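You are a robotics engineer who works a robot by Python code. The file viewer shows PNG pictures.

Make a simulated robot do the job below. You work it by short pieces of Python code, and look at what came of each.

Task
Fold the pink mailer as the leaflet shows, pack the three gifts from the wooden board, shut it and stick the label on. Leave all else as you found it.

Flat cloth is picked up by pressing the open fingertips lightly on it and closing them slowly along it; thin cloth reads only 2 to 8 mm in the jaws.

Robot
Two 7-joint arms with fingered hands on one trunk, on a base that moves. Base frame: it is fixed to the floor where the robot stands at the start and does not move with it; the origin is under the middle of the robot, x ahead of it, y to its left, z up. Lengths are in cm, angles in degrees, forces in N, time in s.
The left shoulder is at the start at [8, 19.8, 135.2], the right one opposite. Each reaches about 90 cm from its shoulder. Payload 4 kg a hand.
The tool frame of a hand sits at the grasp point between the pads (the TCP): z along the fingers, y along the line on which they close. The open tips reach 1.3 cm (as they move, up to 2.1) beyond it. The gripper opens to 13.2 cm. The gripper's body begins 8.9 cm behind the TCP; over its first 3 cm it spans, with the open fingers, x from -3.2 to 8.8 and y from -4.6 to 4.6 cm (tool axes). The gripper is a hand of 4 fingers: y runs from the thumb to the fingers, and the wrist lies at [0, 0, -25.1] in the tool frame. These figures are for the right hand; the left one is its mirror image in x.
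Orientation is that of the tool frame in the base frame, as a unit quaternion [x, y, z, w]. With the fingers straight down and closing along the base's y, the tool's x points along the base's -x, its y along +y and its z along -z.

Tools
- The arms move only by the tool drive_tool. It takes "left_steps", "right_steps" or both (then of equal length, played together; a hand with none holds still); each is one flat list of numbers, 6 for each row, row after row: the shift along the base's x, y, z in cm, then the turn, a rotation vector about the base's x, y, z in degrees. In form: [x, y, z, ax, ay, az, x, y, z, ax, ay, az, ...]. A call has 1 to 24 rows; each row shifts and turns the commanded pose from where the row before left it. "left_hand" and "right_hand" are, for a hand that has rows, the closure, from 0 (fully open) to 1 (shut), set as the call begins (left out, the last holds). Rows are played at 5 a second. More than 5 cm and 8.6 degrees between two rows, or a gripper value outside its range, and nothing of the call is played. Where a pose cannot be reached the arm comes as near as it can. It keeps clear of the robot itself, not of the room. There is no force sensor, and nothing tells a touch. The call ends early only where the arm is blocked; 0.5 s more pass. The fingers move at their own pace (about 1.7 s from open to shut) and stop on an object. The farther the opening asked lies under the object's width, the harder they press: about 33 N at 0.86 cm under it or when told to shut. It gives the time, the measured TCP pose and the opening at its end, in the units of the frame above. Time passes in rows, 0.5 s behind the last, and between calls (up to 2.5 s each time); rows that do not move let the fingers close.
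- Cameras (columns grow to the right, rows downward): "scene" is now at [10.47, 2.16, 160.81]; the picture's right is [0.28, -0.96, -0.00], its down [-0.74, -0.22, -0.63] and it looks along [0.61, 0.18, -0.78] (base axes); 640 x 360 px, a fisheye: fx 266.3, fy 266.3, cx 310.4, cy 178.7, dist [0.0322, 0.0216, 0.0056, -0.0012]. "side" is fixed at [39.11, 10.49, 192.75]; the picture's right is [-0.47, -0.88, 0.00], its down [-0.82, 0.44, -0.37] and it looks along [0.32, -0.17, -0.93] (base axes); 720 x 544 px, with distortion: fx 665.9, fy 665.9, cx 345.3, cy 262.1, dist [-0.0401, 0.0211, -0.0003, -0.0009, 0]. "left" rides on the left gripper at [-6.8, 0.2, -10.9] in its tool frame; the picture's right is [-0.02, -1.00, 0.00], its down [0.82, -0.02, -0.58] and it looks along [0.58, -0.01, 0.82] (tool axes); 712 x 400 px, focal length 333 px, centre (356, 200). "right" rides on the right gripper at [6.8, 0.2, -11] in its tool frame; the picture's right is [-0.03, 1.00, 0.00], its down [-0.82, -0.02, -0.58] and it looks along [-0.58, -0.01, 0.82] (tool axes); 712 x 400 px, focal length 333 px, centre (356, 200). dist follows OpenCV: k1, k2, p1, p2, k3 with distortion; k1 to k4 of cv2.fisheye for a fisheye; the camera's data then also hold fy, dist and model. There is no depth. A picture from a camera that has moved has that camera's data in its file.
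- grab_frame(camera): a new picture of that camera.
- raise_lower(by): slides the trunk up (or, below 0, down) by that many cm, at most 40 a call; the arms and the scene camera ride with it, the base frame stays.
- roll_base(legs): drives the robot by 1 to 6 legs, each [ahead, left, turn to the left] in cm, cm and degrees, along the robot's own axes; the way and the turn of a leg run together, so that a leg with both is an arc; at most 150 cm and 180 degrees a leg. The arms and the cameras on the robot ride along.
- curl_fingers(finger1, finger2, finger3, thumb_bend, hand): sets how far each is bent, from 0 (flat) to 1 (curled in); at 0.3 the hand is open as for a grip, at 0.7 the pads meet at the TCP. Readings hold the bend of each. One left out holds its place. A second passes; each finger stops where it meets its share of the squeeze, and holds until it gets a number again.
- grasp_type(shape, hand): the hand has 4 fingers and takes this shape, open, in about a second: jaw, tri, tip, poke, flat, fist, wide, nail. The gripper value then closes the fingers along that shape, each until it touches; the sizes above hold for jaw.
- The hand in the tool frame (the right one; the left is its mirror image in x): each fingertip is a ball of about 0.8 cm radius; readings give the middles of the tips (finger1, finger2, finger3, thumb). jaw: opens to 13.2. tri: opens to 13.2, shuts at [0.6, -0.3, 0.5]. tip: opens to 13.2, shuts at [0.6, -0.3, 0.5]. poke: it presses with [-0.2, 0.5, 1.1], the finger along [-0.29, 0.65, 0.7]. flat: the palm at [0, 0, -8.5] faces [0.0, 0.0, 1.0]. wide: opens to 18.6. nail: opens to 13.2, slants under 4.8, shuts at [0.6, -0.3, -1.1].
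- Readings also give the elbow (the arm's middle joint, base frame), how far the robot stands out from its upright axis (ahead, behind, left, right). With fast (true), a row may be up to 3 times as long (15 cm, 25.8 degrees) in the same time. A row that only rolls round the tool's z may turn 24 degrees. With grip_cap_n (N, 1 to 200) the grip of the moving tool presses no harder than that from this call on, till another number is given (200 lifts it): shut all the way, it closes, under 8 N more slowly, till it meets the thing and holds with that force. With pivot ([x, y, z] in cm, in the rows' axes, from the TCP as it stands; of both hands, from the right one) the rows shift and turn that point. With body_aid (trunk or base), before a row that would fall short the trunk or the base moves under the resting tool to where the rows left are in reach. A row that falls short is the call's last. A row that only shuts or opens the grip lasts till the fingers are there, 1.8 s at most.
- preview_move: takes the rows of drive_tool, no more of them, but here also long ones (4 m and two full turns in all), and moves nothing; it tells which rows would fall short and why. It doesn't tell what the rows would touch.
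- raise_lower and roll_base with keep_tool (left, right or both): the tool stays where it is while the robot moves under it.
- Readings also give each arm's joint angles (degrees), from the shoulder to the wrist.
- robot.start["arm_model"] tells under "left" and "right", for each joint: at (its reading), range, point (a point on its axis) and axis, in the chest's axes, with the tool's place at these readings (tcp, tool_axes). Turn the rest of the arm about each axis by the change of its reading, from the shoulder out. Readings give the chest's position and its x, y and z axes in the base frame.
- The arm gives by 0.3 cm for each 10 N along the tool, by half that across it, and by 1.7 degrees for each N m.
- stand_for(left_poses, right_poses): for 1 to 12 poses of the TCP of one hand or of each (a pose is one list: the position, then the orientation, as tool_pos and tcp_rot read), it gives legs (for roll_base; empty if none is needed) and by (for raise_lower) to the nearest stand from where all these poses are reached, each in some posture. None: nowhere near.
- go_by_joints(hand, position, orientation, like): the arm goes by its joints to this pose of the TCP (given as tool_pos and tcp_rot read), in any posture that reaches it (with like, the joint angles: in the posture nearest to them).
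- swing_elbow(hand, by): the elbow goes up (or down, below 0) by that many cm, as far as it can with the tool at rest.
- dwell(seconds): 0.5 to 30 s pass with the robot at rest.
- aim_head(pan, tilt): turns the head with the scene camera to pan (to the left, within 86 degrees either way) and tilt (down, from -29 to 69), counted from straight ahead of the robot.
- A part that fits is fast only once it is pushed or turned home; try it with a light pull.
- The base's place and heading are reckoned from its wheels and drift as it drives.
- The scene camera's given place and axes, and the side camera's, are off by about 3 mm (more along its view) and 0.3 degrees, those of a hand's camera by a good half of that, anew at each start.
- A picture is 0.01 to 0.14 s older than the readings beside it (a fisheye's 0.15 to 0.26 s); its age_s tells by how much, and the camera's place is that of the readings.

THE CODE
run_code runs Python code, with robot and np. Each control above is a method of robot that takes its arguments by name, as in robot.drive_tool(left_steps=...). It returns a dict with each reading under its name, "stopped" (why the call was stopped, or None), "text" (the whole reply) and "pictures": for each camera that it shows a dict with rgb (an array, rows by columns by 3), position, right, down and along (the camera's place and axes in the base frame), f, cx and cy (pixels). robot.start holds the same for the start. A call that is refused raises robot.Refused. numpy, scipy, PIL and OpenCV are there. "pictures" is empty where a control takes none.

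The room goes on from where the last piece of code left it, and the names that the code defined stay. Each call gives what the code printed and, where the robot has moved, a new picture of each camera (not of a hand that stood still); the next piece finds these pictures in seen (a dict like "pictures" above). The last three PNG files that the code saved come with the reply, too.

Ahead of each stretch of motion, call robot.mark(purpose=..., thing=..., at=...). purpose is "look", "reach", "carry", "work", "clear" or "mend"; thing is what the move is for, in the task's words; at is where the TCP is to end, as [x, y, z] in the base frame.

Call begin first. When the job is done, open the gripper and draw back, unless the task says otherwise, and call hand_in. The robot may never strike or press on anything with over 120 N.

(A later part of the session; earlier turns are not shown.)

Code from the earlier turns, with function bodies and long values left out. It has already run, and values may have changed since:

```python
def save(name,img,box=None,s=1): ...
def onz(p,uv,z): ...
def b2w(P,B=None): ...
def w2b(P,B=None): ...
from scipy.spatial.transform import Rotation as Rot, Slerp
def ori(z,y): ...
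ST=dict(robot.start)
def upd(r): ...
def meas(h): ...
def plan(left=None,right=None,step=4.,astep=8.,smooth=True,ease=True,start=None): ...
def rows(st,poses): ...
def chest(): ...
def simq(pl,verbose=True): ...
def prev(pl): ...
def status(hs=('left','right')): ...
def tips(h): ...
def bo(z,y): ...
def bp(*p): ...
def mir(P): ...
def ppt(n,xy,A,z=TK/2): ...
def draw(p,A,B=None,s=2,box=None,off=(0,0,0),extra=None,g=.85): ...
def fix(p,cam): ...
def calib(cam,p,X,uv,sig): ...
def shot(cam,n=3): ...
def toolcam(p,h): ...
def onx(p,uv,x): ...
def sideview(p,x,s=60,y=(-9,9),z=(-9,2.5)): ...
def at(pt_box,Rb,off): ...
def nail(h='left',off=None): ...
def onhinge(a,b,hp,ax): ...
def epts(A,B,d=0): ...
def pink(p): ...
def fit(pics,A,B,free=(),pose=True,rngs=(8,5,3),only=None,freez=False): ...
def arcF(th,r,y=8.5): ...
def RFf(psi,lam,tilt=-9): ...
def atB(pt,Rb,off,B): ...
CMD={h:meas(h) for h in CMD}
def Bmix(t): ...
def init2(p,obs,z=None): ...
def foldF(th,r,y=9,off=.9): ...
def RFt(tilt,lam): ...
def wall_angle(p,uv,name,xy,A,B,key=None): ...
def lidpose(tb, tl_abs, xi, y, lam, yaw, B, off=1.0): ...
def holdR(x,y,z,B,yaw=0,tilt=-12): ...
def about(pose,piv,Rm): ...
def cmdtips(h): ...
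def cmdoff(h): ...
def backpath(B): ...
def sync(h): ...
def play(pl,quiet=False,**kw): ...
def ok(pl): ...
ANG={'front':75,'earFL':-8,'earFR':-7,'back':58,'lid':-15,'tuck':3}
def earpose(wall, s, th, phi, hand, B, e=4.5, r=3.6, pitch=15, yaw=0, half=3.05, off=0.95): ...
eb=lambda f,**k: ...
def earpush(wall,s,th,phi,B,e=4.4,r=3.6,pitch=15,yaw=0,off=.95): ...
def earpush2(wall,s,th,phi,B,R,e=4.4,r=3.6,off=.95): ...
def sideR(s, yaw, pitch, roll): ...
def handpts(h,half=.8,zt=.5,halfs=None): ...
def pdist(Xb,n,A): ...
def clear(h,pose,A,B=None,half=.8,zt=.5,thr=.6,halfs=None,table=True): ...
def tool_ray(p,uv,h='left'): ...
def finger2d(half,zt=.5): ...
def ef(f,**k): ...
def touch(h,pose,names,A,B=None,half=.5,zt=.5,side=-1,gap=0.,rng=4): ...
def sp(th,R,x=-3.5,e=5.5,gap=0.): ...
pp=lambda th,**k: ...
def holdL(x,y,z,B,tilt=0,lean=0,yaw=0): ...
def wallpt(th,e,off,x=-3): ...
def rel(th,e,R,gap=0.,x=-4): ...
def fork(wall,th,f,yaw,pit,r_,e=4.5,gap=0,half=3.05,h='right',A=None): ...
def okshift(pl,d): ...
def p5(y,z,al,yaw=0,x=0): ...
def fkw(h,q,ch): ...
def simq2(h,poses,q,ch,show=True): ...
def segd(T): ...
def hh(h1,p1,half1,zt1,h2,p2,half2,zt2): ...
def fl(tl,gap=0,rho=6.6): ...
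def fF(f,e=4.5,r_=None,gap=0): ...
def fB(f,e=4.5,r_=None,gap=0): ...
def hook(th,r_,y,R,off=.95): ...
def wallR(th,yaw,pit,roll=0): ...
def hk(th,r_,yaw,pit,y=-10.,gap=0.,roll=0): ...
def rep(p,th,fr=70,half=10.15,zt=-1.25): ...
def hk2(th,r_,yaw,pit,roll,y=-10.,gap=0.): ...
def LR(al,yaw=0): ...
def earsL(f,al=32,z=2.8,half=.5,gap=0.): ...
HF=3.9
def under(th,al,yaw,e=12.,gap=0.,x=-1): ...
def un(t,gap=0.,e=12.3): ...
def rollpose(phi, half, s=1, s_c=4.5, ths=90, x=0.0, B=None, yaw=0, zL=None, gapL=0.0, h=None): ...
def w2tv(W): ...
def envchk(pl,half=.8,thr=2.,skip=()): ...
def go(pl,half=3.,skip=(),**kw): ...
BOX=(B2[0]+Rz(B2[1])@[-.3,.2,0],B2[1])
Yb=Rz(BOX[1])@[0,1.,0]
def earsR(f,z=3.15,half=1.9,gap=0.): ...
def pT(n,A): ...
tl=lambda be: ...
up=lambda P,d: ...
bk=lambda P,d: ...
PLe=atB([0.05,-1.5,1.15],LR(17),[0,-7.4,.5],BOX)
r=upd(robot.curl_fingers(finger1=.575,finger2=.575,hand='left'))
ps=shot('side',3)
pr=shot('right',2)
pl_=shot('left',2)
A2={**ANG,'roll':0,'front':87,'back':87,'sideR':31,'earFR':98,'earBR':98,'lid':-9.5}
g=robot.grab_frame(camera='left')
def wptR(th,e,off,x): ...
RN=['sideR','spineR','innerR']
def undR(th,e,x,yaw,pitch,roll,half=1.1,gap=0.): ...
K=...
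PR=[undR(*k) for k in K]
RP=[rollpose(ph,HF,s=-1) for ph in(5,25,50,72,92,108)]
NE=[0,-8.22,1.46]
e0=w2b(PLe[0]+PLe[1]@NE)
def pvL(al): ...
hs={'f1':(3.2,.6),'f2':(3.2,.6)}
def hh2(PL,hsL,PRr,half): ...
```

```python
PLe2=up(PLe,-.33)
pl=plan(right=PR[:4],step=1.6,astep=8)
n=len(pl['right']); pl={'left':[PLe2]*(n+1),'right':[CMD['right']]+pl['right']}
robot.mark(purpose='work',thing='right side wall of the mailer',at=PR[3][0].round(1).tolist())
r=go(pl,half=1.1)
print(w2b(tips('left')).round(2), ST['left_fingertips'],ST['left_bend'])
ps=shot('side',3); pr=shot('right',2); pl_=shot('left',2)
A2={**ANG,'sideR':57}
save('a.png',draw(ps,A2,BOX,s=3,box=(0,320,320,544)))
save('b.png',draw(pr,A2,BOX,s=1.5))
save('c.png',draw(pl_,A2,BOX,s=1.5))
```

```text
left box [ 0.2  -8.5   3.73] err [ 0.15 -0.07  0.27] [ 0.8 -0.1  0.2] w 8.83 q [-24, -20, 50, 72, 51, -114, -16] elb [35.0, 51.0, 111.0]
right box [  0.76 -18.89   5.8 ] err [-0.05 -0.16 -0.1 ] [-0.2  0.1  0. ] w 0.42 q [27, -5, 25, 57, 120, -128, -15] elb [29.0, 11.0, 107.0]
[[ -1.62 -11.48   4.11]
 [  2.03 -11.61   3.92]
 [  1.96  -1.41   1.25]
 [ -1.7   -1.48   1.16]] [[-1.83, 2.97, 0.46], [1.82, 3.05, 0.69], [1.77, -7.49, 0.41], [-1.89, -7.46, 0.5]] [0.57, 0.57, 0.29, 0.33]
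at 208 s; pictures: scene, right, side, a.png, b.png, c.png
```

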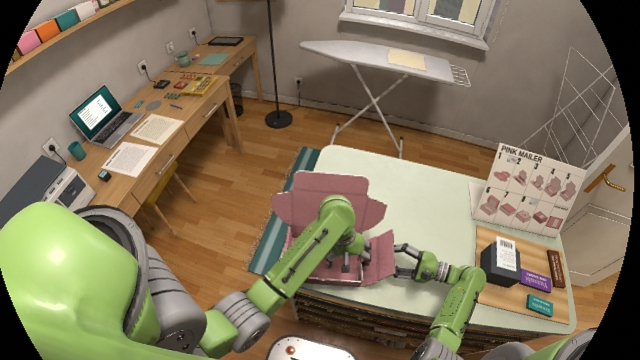

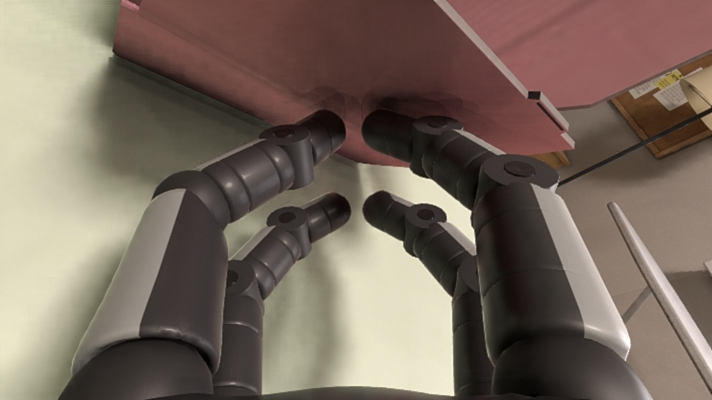

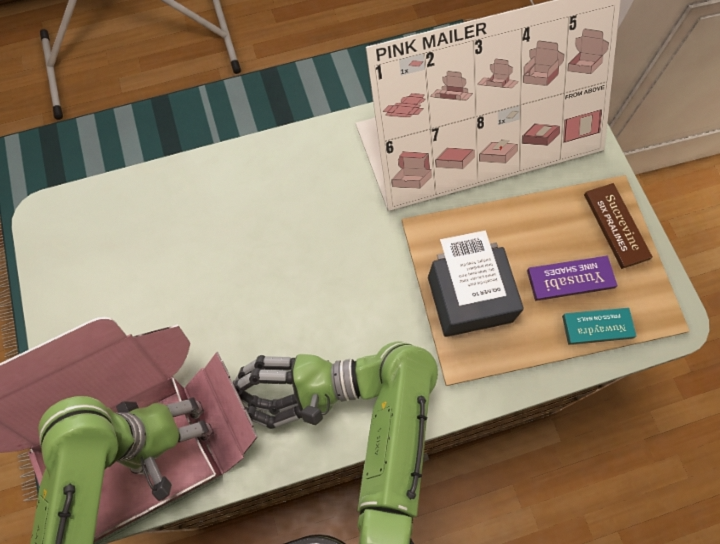

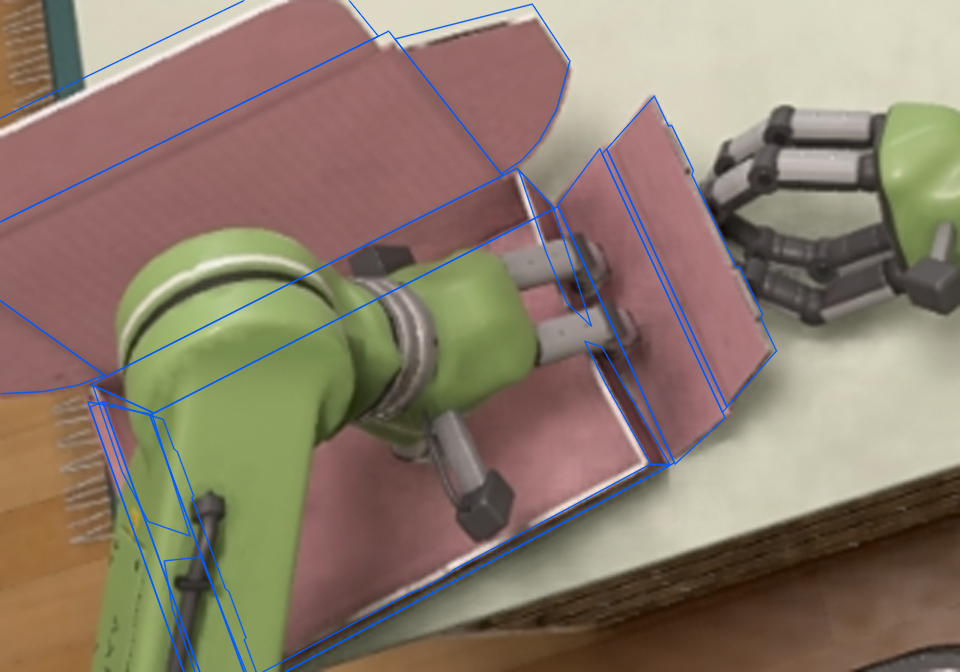

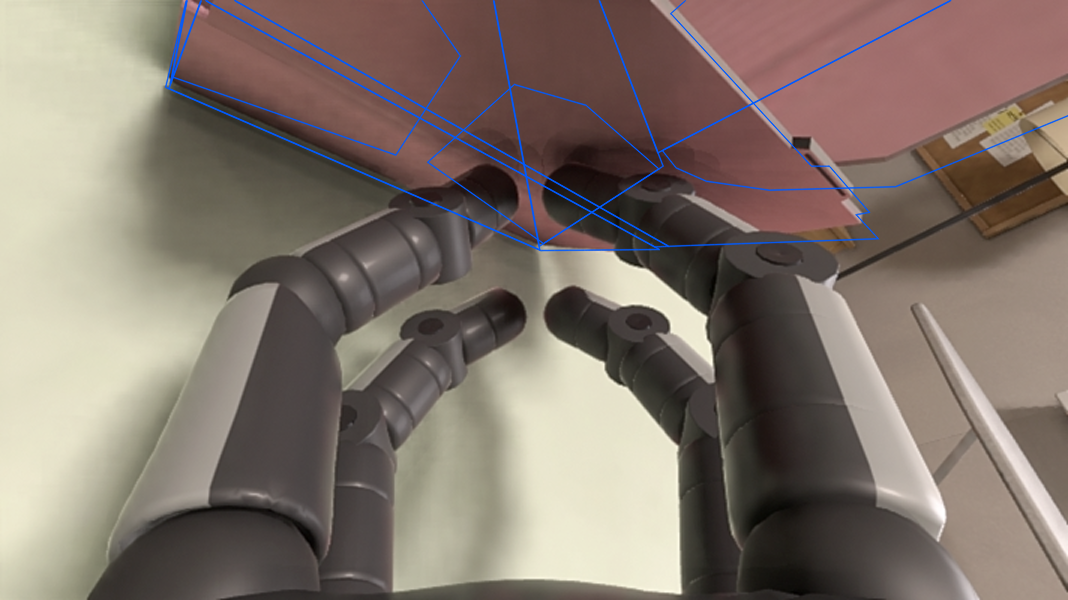

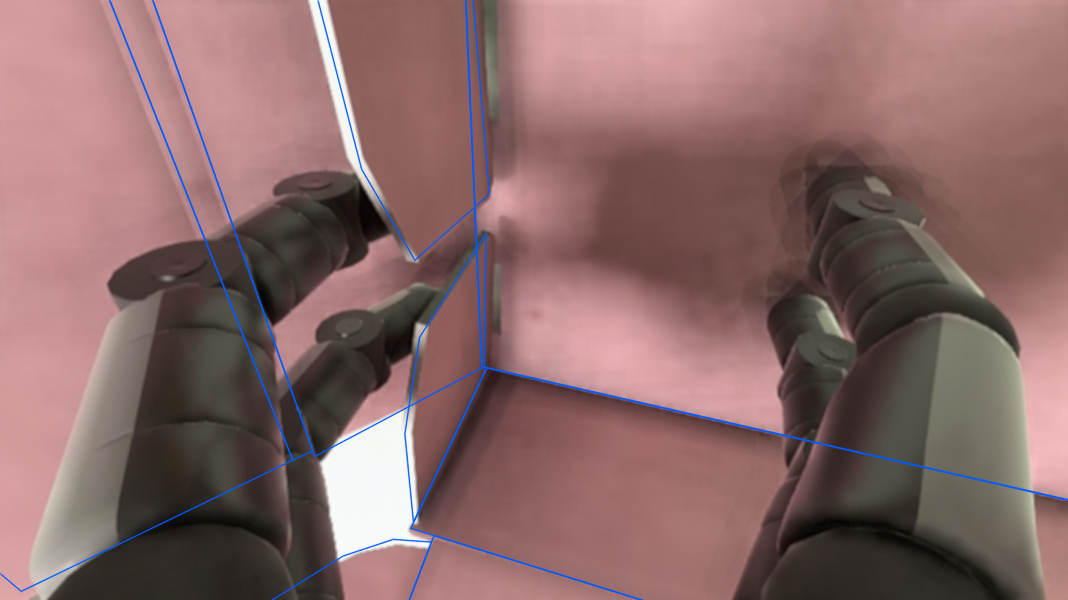

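```python
def pvL(al,dz=-.33): return atB(e0+[0,0,dz],LR(al),NE,BOX)
als=[20,25,31,37,44,51,58,64,68,68]
Kk=np.array(K); ths=[57,57,58,61,65,70,75,80,85,88.5]
PRs=[undR(t,*[np.interp(t,Kk[:,0],Kk[:,j]) for j in range(1,6)]) for t in ths]
pl={'left':[pvL(a) for a in als],'right':PRs}
for a,t,P in zip(als,ths,pl['left']):
    c=clear('left',P,{**ANG,'sideR':t},half=7.4,halfs=hs,thr=.5,table=False); print(a,t,{k:v for k,v in c.items() if k in RN},end=' ')
print([np.round(rows(a,[b]),1) for a,b in zip([CMD['right']]+PRs,PRs)][-5:])
robot.mark(purpose='work',thing='right side wall of the mailer',at=PRs[-1][0].round(1).tolist())
try:
    r=go(pl,half=1.1)
except Exception as e: print('ERR',e)
print(w2b(tips('left')).round(2), ST['left_fingertips'],ST['left_bend'])
ps=shot('side',3); pr=shot('right',2); pl_=shot('left',2)
A2={**ANG,'sideR':88,'earFR':88,'earBR':88}
save('a.png',draw(ps,A2,BOX,s=3,box=(0,320,320,544)))
save('b.png',draw(pr,A2,BOX,s=1.5))
save('c.png',draw(pl_,A2,BOX,s=1.5))
```

```text
20 57 {} 25 57 {} 31 58 {} 37 61 {} 44 65 {} 51 70 {} 58 75 {} 64 80 {} 68 85 {} 68 88.5 {} [array([-0.2,  0.8,  0.2, -0.8, -7.5,  4.6]), array([-0.2,  0.9,  0.1, -0.4, -7.2,  4.3]), array([-0.1,  0.9,  0.1,  0. , -6.7,  3.6]), array([ 0. ,  0.8, -0. ,  0.4, -6.4,  3. ]), array([ 0. ,  0.6, -0. ,  0.3, -3.8,  1.8])]
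ERR row 6 steps farther than a row can; nothing moved
[[ -1.62 -11.48   4.11]
 [  2.03 -11.61   3.92]
 [  1.96  -1.41   1.25]
 [ -1.7   -1.48   1.16]] [[-1.83, 2.97, 0.46], [1.82, 3.05, 0.69], [1.77, -7.49, 0.41], [-1.89, -7.46, 0.5]] [0.57, 0.57, 0.29, 0.33]
at 208 s; pictures: scene, side, a.png, b.png, c.png
```

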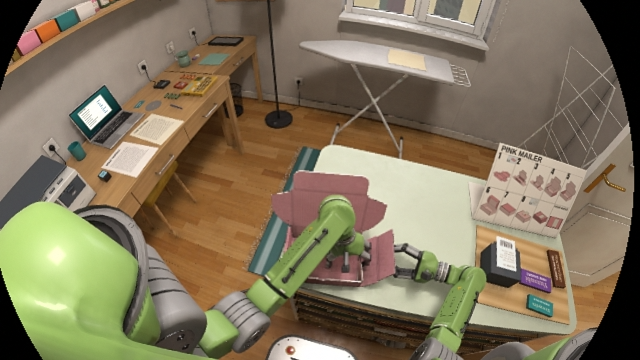

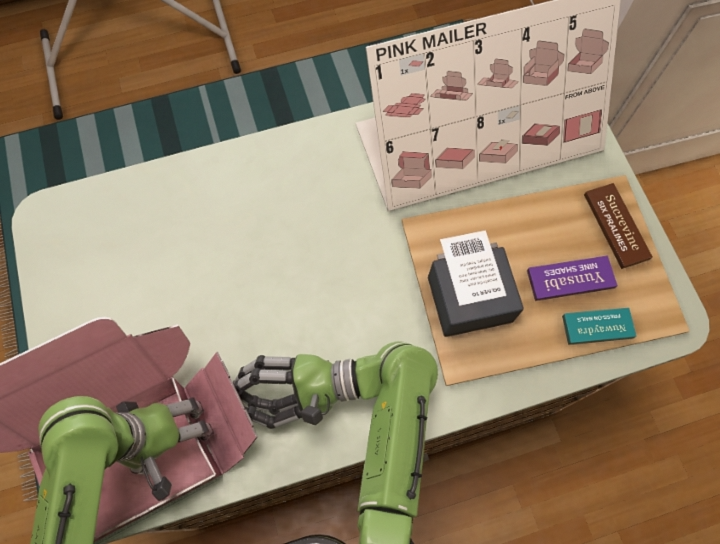

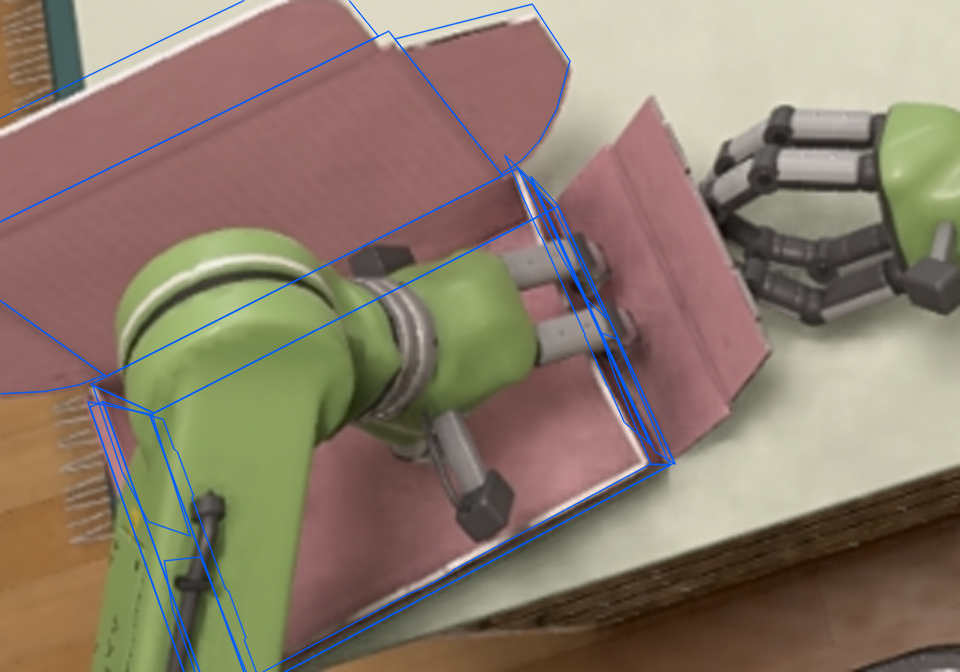

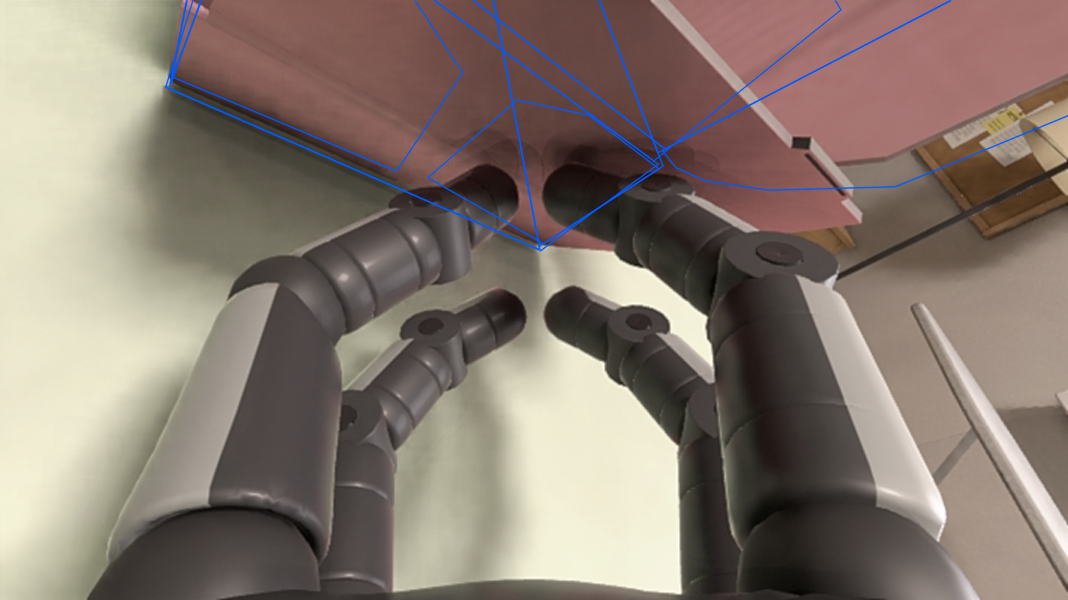

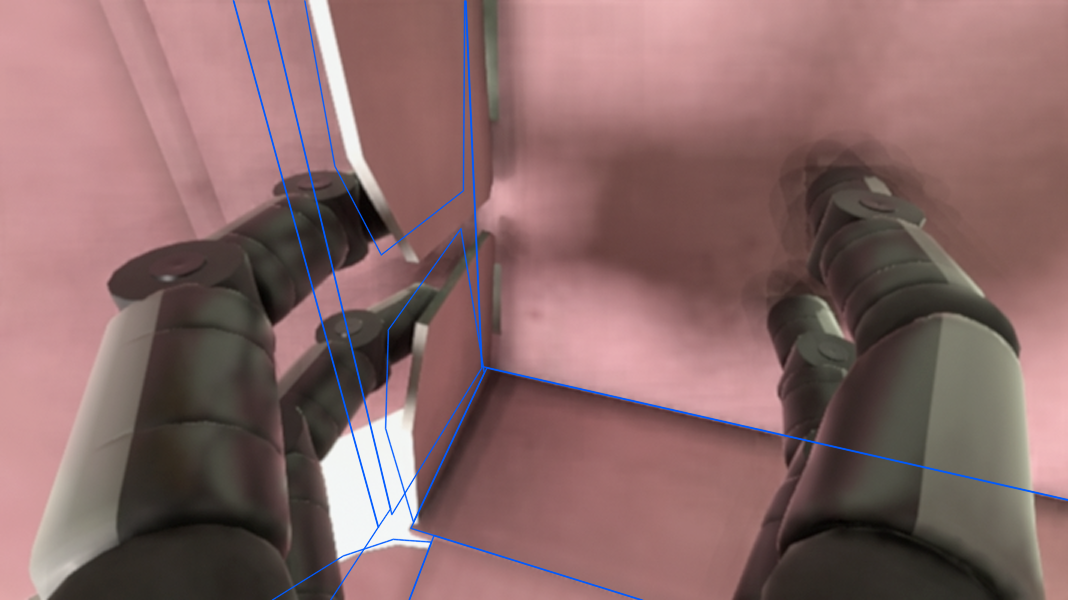

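```python
als=[20,25,31,37,43,49,55,61,65,68,68,68]
ths=[57,57,58,61,64.5,68,72,76,80,84,87,88.5]
PRs=[undR(t,*[np.interp(t,Kk[:,0],Kk[:,j]) for j in range(1,6)]) for t in ths]
pl={'left':[pvL(a) for a in als],'right':PRs}
r=go(pl,half=1.1)
print(w2b(tips('left')).round(2), ST['left_fingertips'],ST['left_bend'])
ps=shot('side',3); pr=shot('right',2); pl_=shot('left',2)
A2={**ANG,'sideR':88,'earFR':88,'earBR':88}
save('a.png',draw(ps,A2,BOX,s=3,box=(0,320,320,544)))
save('b.png',draw(pr,A2,BOX,s=1.5))
save('c.png',draw(pl_,A2,BOX,s=1.5))
```

```text
left box [ 0.1  -2.65  8.22] err [0.05 0.08 0.39] [0.3 0.1 0.1] w 8.5 q [13, -27, 40, 74, 104, -111, -57] elb [30.0, 54.0, 109.0]
right box [ -0.   -13.49   6.61] err [ 0.02 -0.09  0.09] [ 0.2  0.1 -0.1] w 0.42 q [17, 9, 15, 47, 133, -145, -56] elb [35.0, 10.0, 109.0]
[[-1.74 -4.2  10.83]
 [ 1.86 -4.27 10.81]
 [ 1.85 -0.48  1.35]
 [-1.69 -0.49  1.47]] [[-1.85, 3.0, 0.45], [1.75, 3.02, 0.52], [1.77, -7.17, 0.6], [-1.77, -7.07, 0.57]] [0.57, 0.57, 0.32, 0.33]
at 211 s; pictures: scene, right, left, side, a.png, b.png, c.png
```

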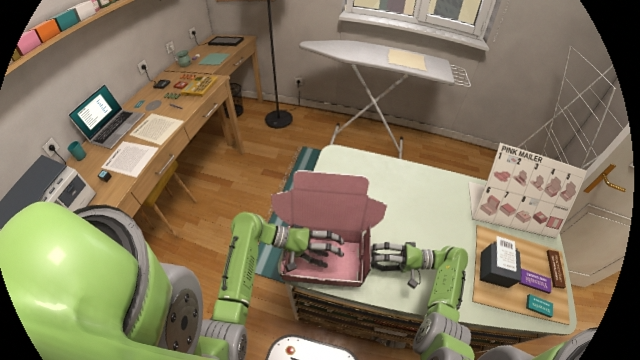

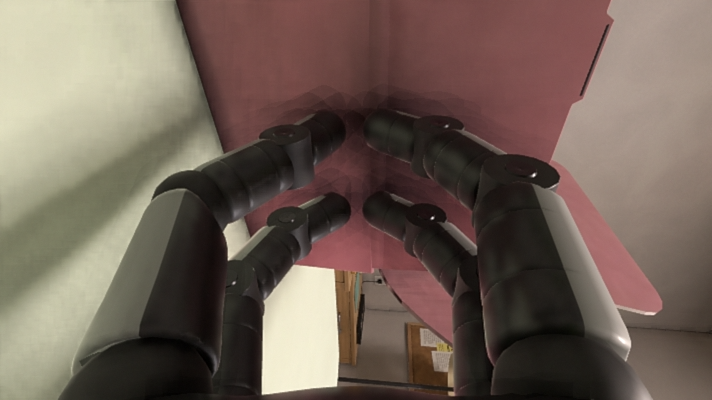

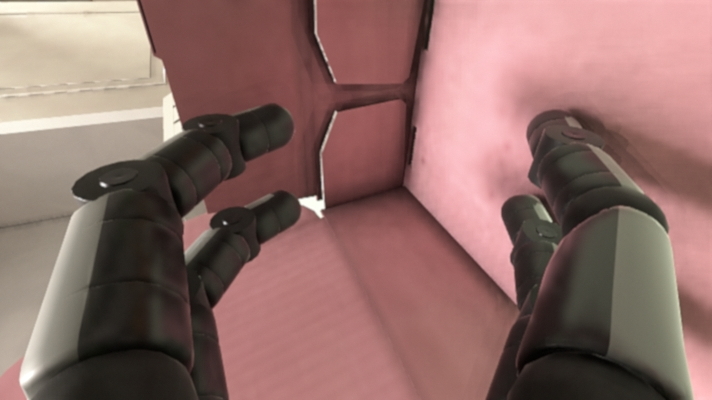

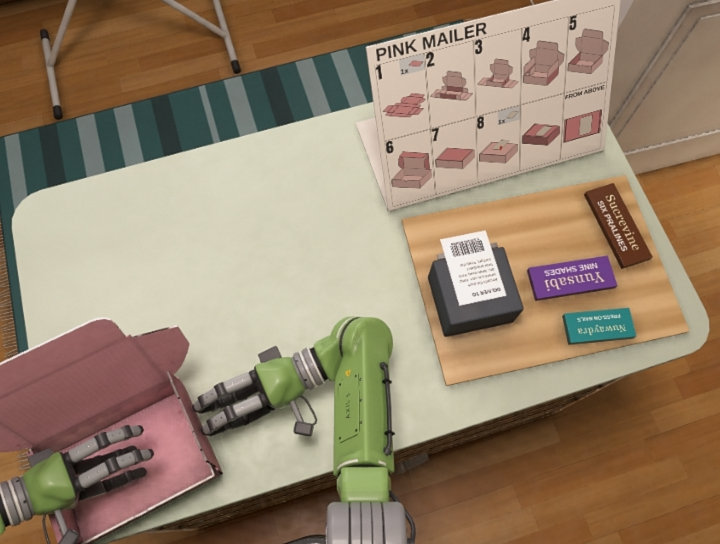

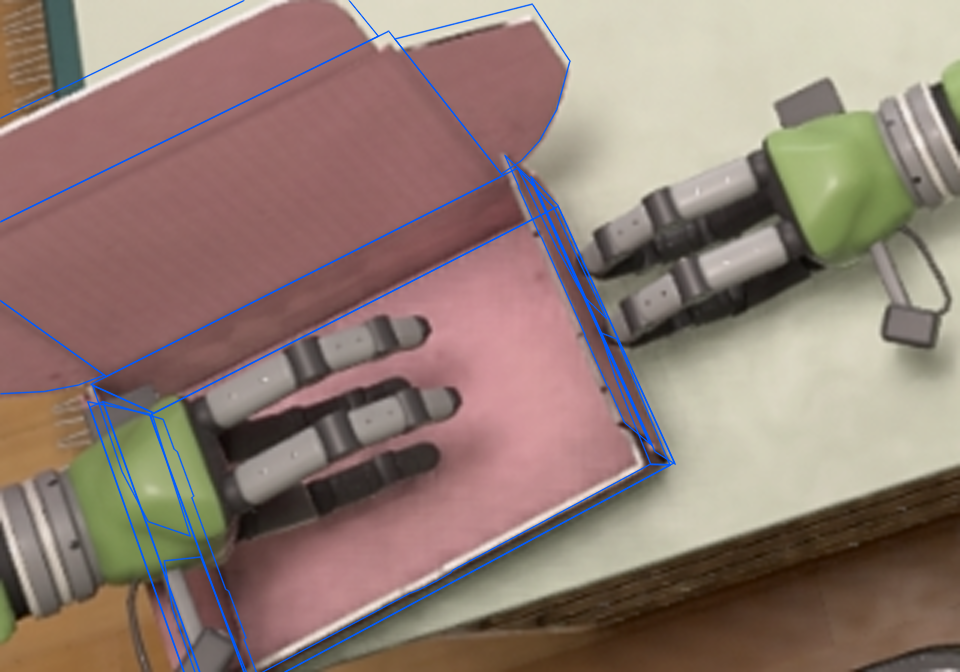

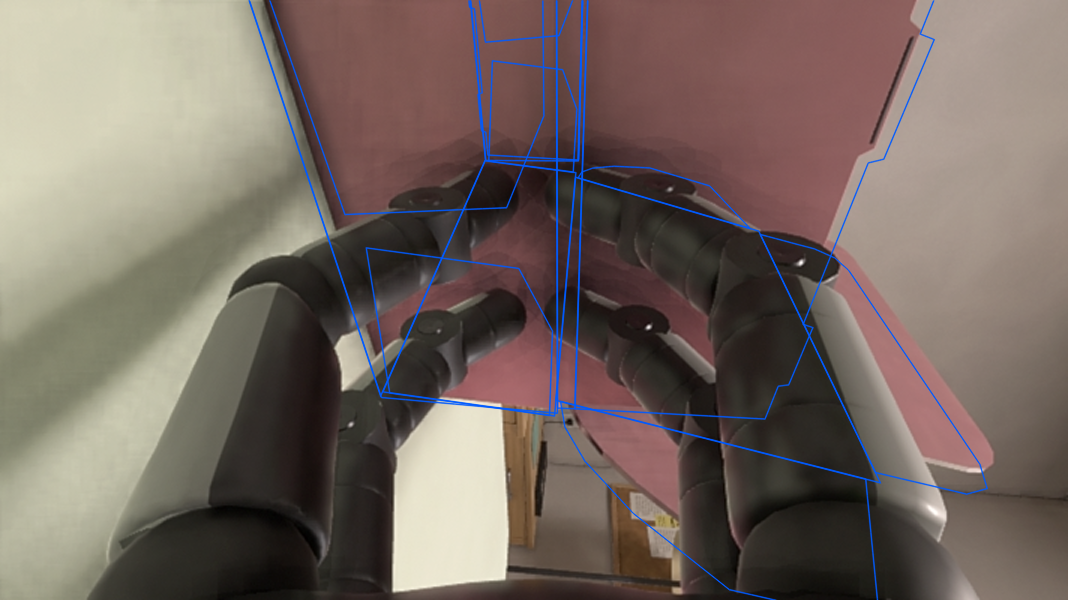

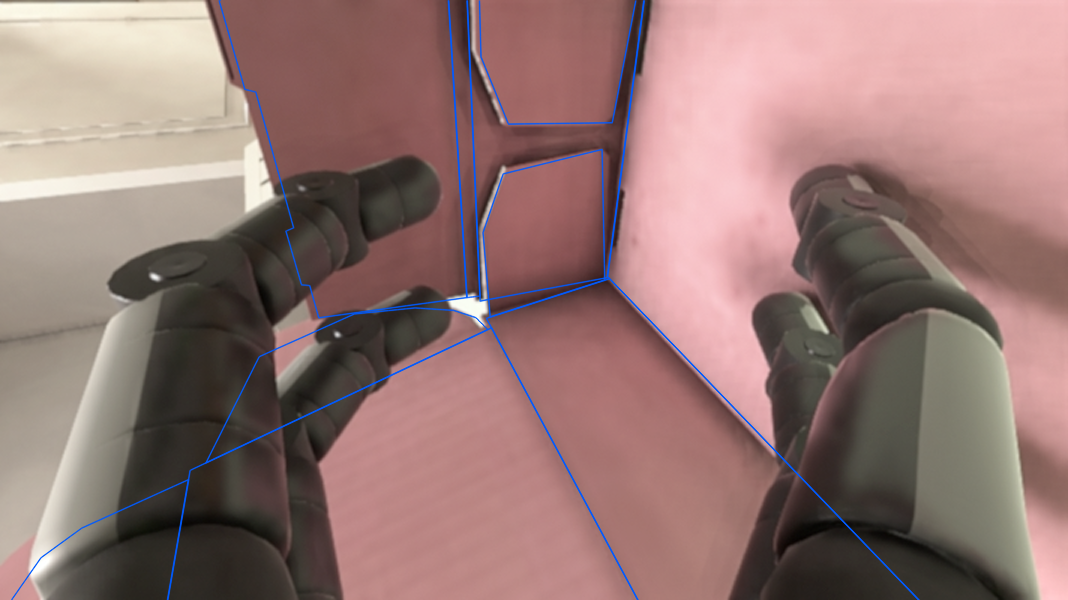

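```python
A0={**ANG,'sideR':89,'earFR':90,'earBR':90,'front':88,'back':85}
A1,B1=fit([ps,pl_,pr],A0,BOX,free=['back','lid'],rngs=(4,3),only=['floor','sideR','innerR','lid','flapR','tuck','flapL'])
A1,B1=fit([pr],A1,B1,free=['innerR','sideR'],rngs=(4,3),only=['sideR','innerR'])
print(w2b(B1[0]),np.degrees(B1[1]-BOX[1]))
# slots seen by left cam
for uv in([(622/1.5,192/1.5),(614/1.5,246/1.5),(639/1.5,74/1.5),(608/1.5,279/1.5)]): print(w2b(onz(pl_,uv,BOX[0][2]+.2)).round(2))
for n in ['RP']:
    for ph in(130,155):
        x=rollpose(ph,2.15,s=-1); print(ph,w2b(x[0][0]).round(1),round(x[1],1),round(x[2],1),round(x[3],2))
```

```text
fit n [57, 14, 42] med 0.23 dpose [0.38 0.38 0.  ] -0.56 {'back': np.float64(87.0), 'lid': np.float64(-11.3)}
fit n [11] med 0.09 dpose [-0.2   0.21  0.  ] 0.77 {'innerR': np.float64(4.9), 'sideR': np.float64(85.4)}
[1.77562284e-01 5.85875489e-01 1.11954095e-05] 0.20755262922944284
[[  2.56 -11.11   0.2 ]]
[[  5.46 -11.16   0.2 ]]
[[ -2.56 -11.05   0.2 ]]
[[  7.51 -11.3    0.2 ]]
130 [-0.  -9.8  5.7] 0.1 5.1 2.84
155 [ -0.  -10.4   4.1] 0.1 3.5 2.22
at 211 s; pictures: none, as the robot has not moved
```

```python
BOX=(b2w([.05,.2,0]),BOX[1]); ANG.update(sideR=89,earFR=90,earBR=90,front=88,back=86,lid=-11)
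RP=[rollpose(ph,HF,s=-1) for ph in(4,14,25,37,50,61,72,82,92,100,108)]
P0=CMD['right']; Pf=RP[0][0]
from scipy.spatial.transform import Slerp
def lerp(P,Q,t): return (P[0]*(1-t)+Q[0]*t, Rot.from_rotvec(t*Rot.from_matrix(Q[1]@P[1].T).as_rotvec()).as_matrix()@P[1])
Pf0=(Pf[0]-Yb*.35,Pf[1])
seq=[lerp(P0,Pf0,t) for t in(.25,.55,.85,1.)]+[x[0] for x in RP]
print([w2b(p[0]).round(1).tolist() for p in seq]); print(max(np.linalg.norm(rows(a,[b])[3:]) for a,b in zip([P0]+seq,seq)))
assert ok({'right':seq})
robot.mark(purpose='work',thing='right inner wall of the mailer',at=seq[-1][0].round(1).tolist())
r=upd(robot.curl_fingers(finger1=.15,finger2=.15,hand='left')); print(ST['left_fingertips'],ST['left_bend'])
r=go({'right':seq[:9]},half=3.9,right_hand=.667)
status(['left']); print(w2b(tips('left')).round(2),w2b(tips('right')).round(2))
ps=shot('side',3); pr=shot('right',2); pl_=shot('left',2)
A2={**ANG,**RP[4][4]}
save('a.png',draw(ps,A2,BOX,s=3,box=(0,320,320,544)))
save('b.png',draw(pr,A2,BOX,s=1.5))
save('c.png',draw(pl_,A2,BOX,s=1.5))
```

```text
[[-0.1, -13.5, 7.0], [-0.0, -13.4, 7.6], [-0.0, -13.3, 8.1], [-0.0, -13.3, 8.4], [-0.0, -13.0, 8.4], [0.0, -12.5, 8.6], [0.0, -12.0, 8.6], [0.0, -11.5, 8.5], [-0.0, -11.0, 8.3], [-0.0, -10.6, 7.9], [0.0, -10.3, 7.5], [-0.0, -10.1, 6.9], [0.0, -9.9, 6.3], [0.0, -9.9, 5.7], [-0.0, -9.9, 5.0]]
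7.993667980345443
[[-1.76, 7.75, 0.19], [1.78, 7.46, 0.16], [1.77, -7.17, 0.6], [-1.77, -7.07, 0.57]] [0.28, 0.3, 0.32, 0.31]
right box [ -0.07 -11.24   8.41] err [-0.07 -0.24  0.14] [ 0.2 -0.3 -0.2] w 6.24 q [9, -5, 29, 71, 112, -140, -42] elb [32.0, 13.0, 108.0]
left box [ 0.05 -2.85  8.22] err [0.05 0.08 0.39] [ 0.2 -0.   0. ] w 13.34 q [13, -27, 40, 74, 104, -111, -57] elb [30.0, 54.0, 108.0]
[[-1.71 -5.95 15.32]
 [ 1.83 -5.81 15.07]
 [ 1.82 -0.69  1.35]
 [-1.72 -0.71  1.46]] [[ -1.96  -8.82  11.39]
 [  1.73  -8.69  11.64]
 [  1.77 -12.83   4.93]
 [ -1.93 -12.84   4.76]]
at 215 s; pictures: scene, right, left, side, a.png, b.png, c.png
```

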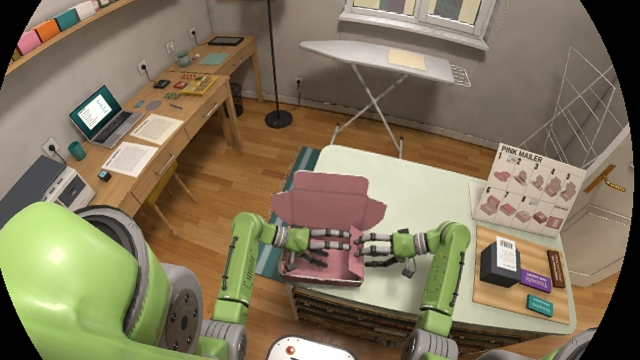

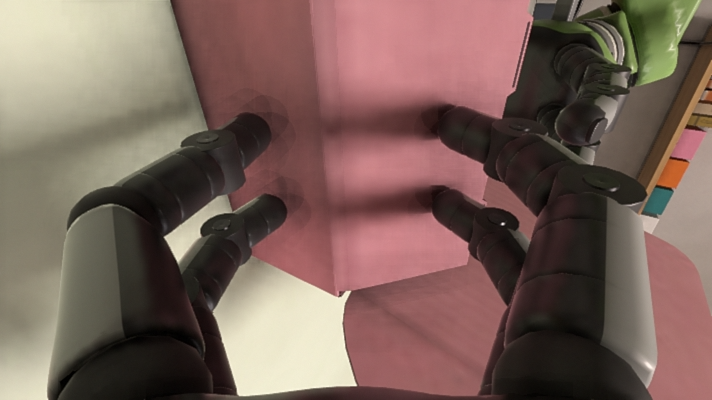

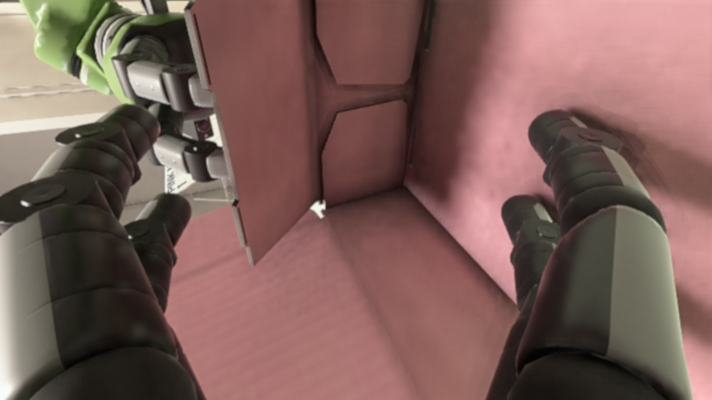

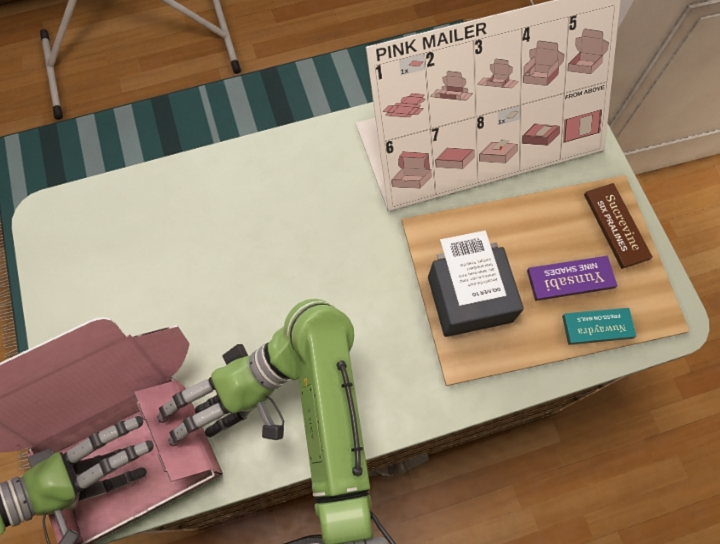

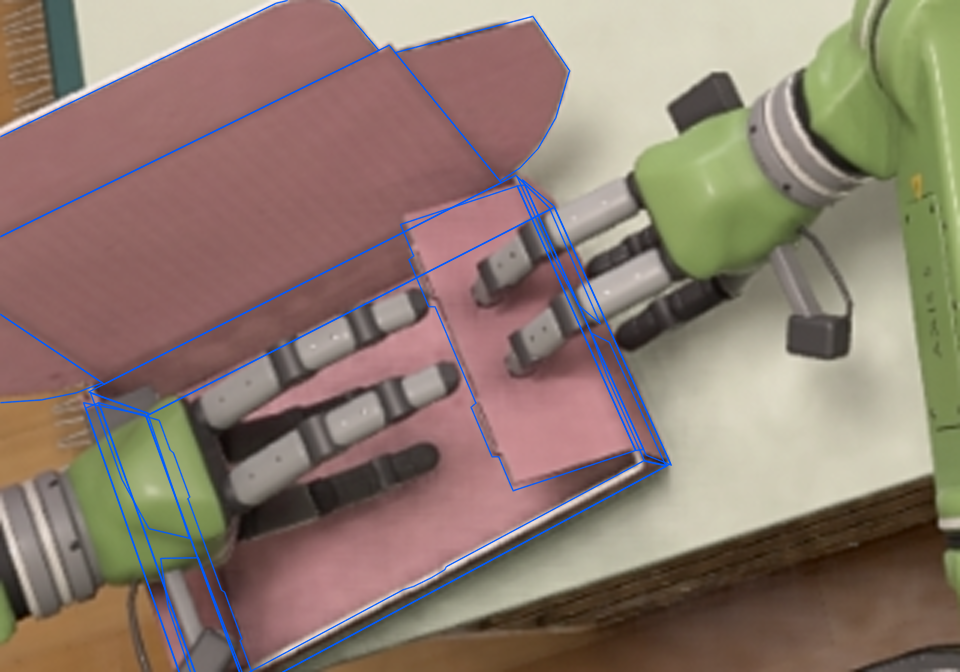

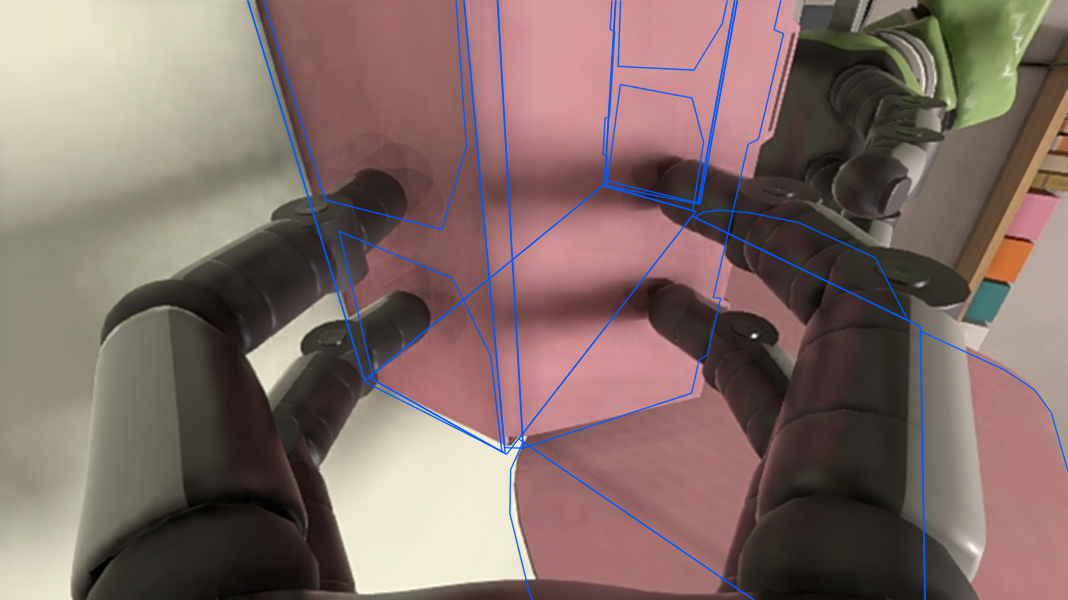

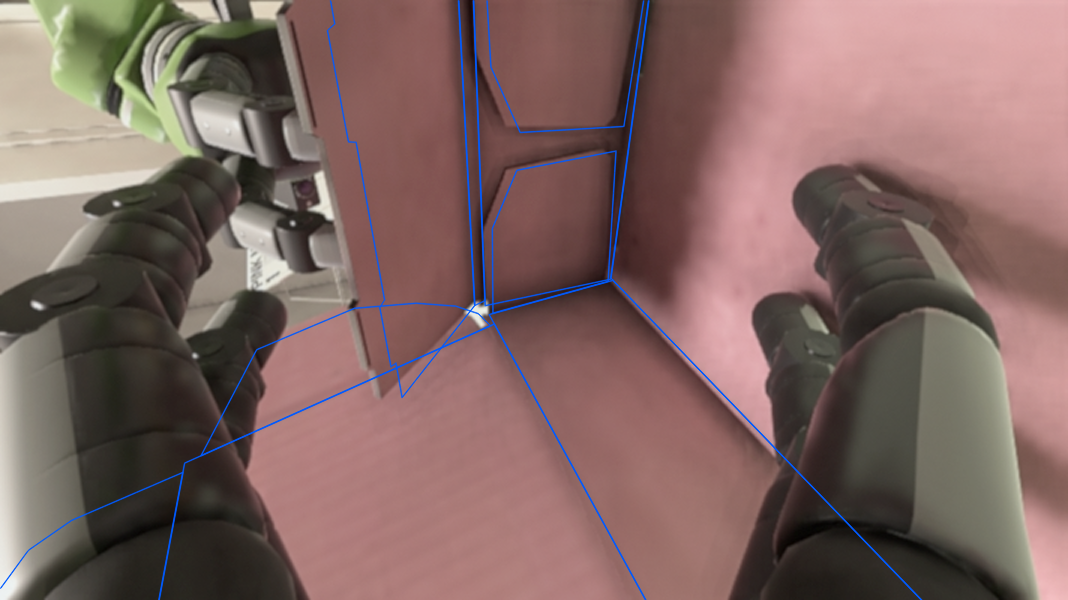

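```python
print(ST['left_fingertips'],ST['left_bend'])
RQ=[rollpose(ph,2.15,s=-1,zL=z) for ph,z in((119,2.5),(130,3.0),(143,3.2),(155,3.3))]
PLm=meas('left')
for hsL in({'f1':(7.7,.2),'f2':(7.5,.2)},{'f1':(.45,.5),'f2':(.45,.5)}):
  for x,ph in zip(RP[4:]+RQ,(50,61,72,82,92,100,108,119,130,143,155)):
    print(ph,w2b(x[0][0]).round(1),round(x[1]),round(x[3],2),hh2(PLm,hsL,x[0],x[3]))
PV=atB([0,-11.1,4.45],ori([0,0,-1],[0,1,0]),[0,0,0],BOX); print(hh2(PLm,{'f1':(7.7,.2),'f2':(7.5,.2)},PV,1.3))
print(clear('right',PV,{**ANG,'sideR':90,'spineR':90,'innerR':90},half=1.3,thr=2))
```

```text
[[-1.76, 7.75, 0.19], [1.78, 7.46, 0.16], [1.77, -7.17, 0.6], [-1.77, -7.07, 0.57]] [0.28, 0.29, 0.32, 0.31]
50 [ -0.  -11.    8.3] 58 3.9 ('f2T', 'f2m', 2.3)
61 [ -0.  -10.6   7.9] 52 3.9 ('f2T', 'f2m', 1.9)
72 [  0.  -10.3   7.5] 47 3.9 ('f2T', 'f2m', 1.6)
82 [ -0.  -10.1   6.9] 43 3.9 ('f2T', 'f2m', 1.3)
92 [ 0.  -9.9  6.3] 40 3.9 ('f2T', 'f2p', 1.3)
100 [ 0.  -9.9  5.7] 39 3.9 ('f2T', 'f2p', 1.5)
108 [-0.  -9.9  5. ] 38 3.9 ('f2T', 'f2p', 1.9)
119 [ 0.  -9.9  4.8] 30 3.47 ('f2T', 'f2p', 1.9)
130 [  0.  -10.    4.6] 21 3.03 ('f2T', 'f2p', 1.4)
143 [ -0.  -10.2   4.3] 11 2.61 ('f2T', 'f2p', 0.8)
155 [  0.  -10.4   4. ] 2 2.22 ('f1T', 'palm', -0.2)
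50 [ -0.  -11.    8.3] 58 3.9 ('f1d', 'f1T', 4.1)
61 [ -0.  -10.6   7.9] 52 3.9 ('f1d', 'f1T', 3.2)
72 [  0.  -10.3   7.5] 47 3.9 ('f1T', 'f1T', 2.4)
82 [ -0.  -10.1   6.9] 43 3.9 ('f1T', 'f1T', 1.8)
92 [ 0.  -9.9  6.3] 40 3.9 ('f1T', 'f1T', 1.5)
100 [ 0.  -9.9  5.7] 39 3.9 ('f1T', 'f1d', 1.4)
108 [-0.  -9.9  5. ] 38 3.9 ('f1T', 'f1d', 1.5)
119 [ 0.  -9.9  4.8] 30 3.47 ('f1T', 'f1m', 1.2)
130 [  0.  -10.    4.6] 21 3.03 ('f1T', 'f1m', 1.0)
143 [ -0.  -10.2   4.3] 11 2.61 ('f1T', 'f1m', 0.7)
155 [  0.  -10.4   4. ] 2 2.22 ('f1T', 'f1p', 0.3)
('f1T', 'palm', 0.0)
{'earFR': ('thT', 0.1), 'earBR': ('f3T', 0.1), 'sideR': ('f3T', -0.1), 'spineR': ('thd', 1.8), 'innerR': ('f1T', 0.2)}
at 215 s; pictures: none, as the robot has not moved
```

```python
r=go({'right':seq[9:]},half=3.9)
print(w2b(tips('right')).round(2))
r=upd(robot.curl_fingers(finger1=.86,finger2=.86,hand='left')); print(ST['left_fingertips'],ST['left_bend'])
status(); print(w2b(tips('left')).round(2))
ps=shot('side',3); pr=shot('right',2); pl_=shot('left',2)
A2={**ANG,**RP[-1][4]}
save('a.png',draw(ps,A2,BOX,s=3,box=(0,320,320,544)))
save('b.png',draw(pr,A2,BOX,s=1.5))
save('c.png',draw(pl_,A2,BOX,s=1.5))
```

```text
right box [ -0.   -10.13   5.02] err [-0.   -0.26  0.03] [ 0.  -0.3 -0. ] w 6.17 q [-1, -8, 29, 81, 88, -132, -42] elb [31.0, 14.0, 108.0]
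[[ -1.89  -6.83   6.98]
 [  1.74  -6.78   7.17]
 [  1.84 -12.82   2.3 ]
 [ -1.86 -12.9    2.15]]
[[-1.78, 1.41, 0.47], [1.82, 1.23, 0.32], [1.77, -7.17, 0.6], [-1.77, -7.02, 0.62]] [0.66, 0.68, 0.32, 0.33]
left box [ 0.06 -2.89  8.21] err [0.06 0.04 0.38] [-0.1 -0.1  0.2] w 6.97 q [13, -27, 40, 74, 104, -111, -57] elb [30.0, 54.0, 108.0]
right box [-1.000e-02 -1.014e+01  5.010e+00] err [-0.01 -0.27  0.02] [-0.2 -0.3 -0. ] w 6.23 q [-1, -8, 29, 81, 88, -132, -42] elb [31.0, 14.0, 108.0]
[[-1.72 -3.85  9.34]
 [ 1.88 -3.64  9.23]
 [ 1.83 -0.76  1.34]
 [-1.71 -0.85  1.46]]
at 218 s; pictures: scene, right, left, side, a.png, b.png, c.png
```

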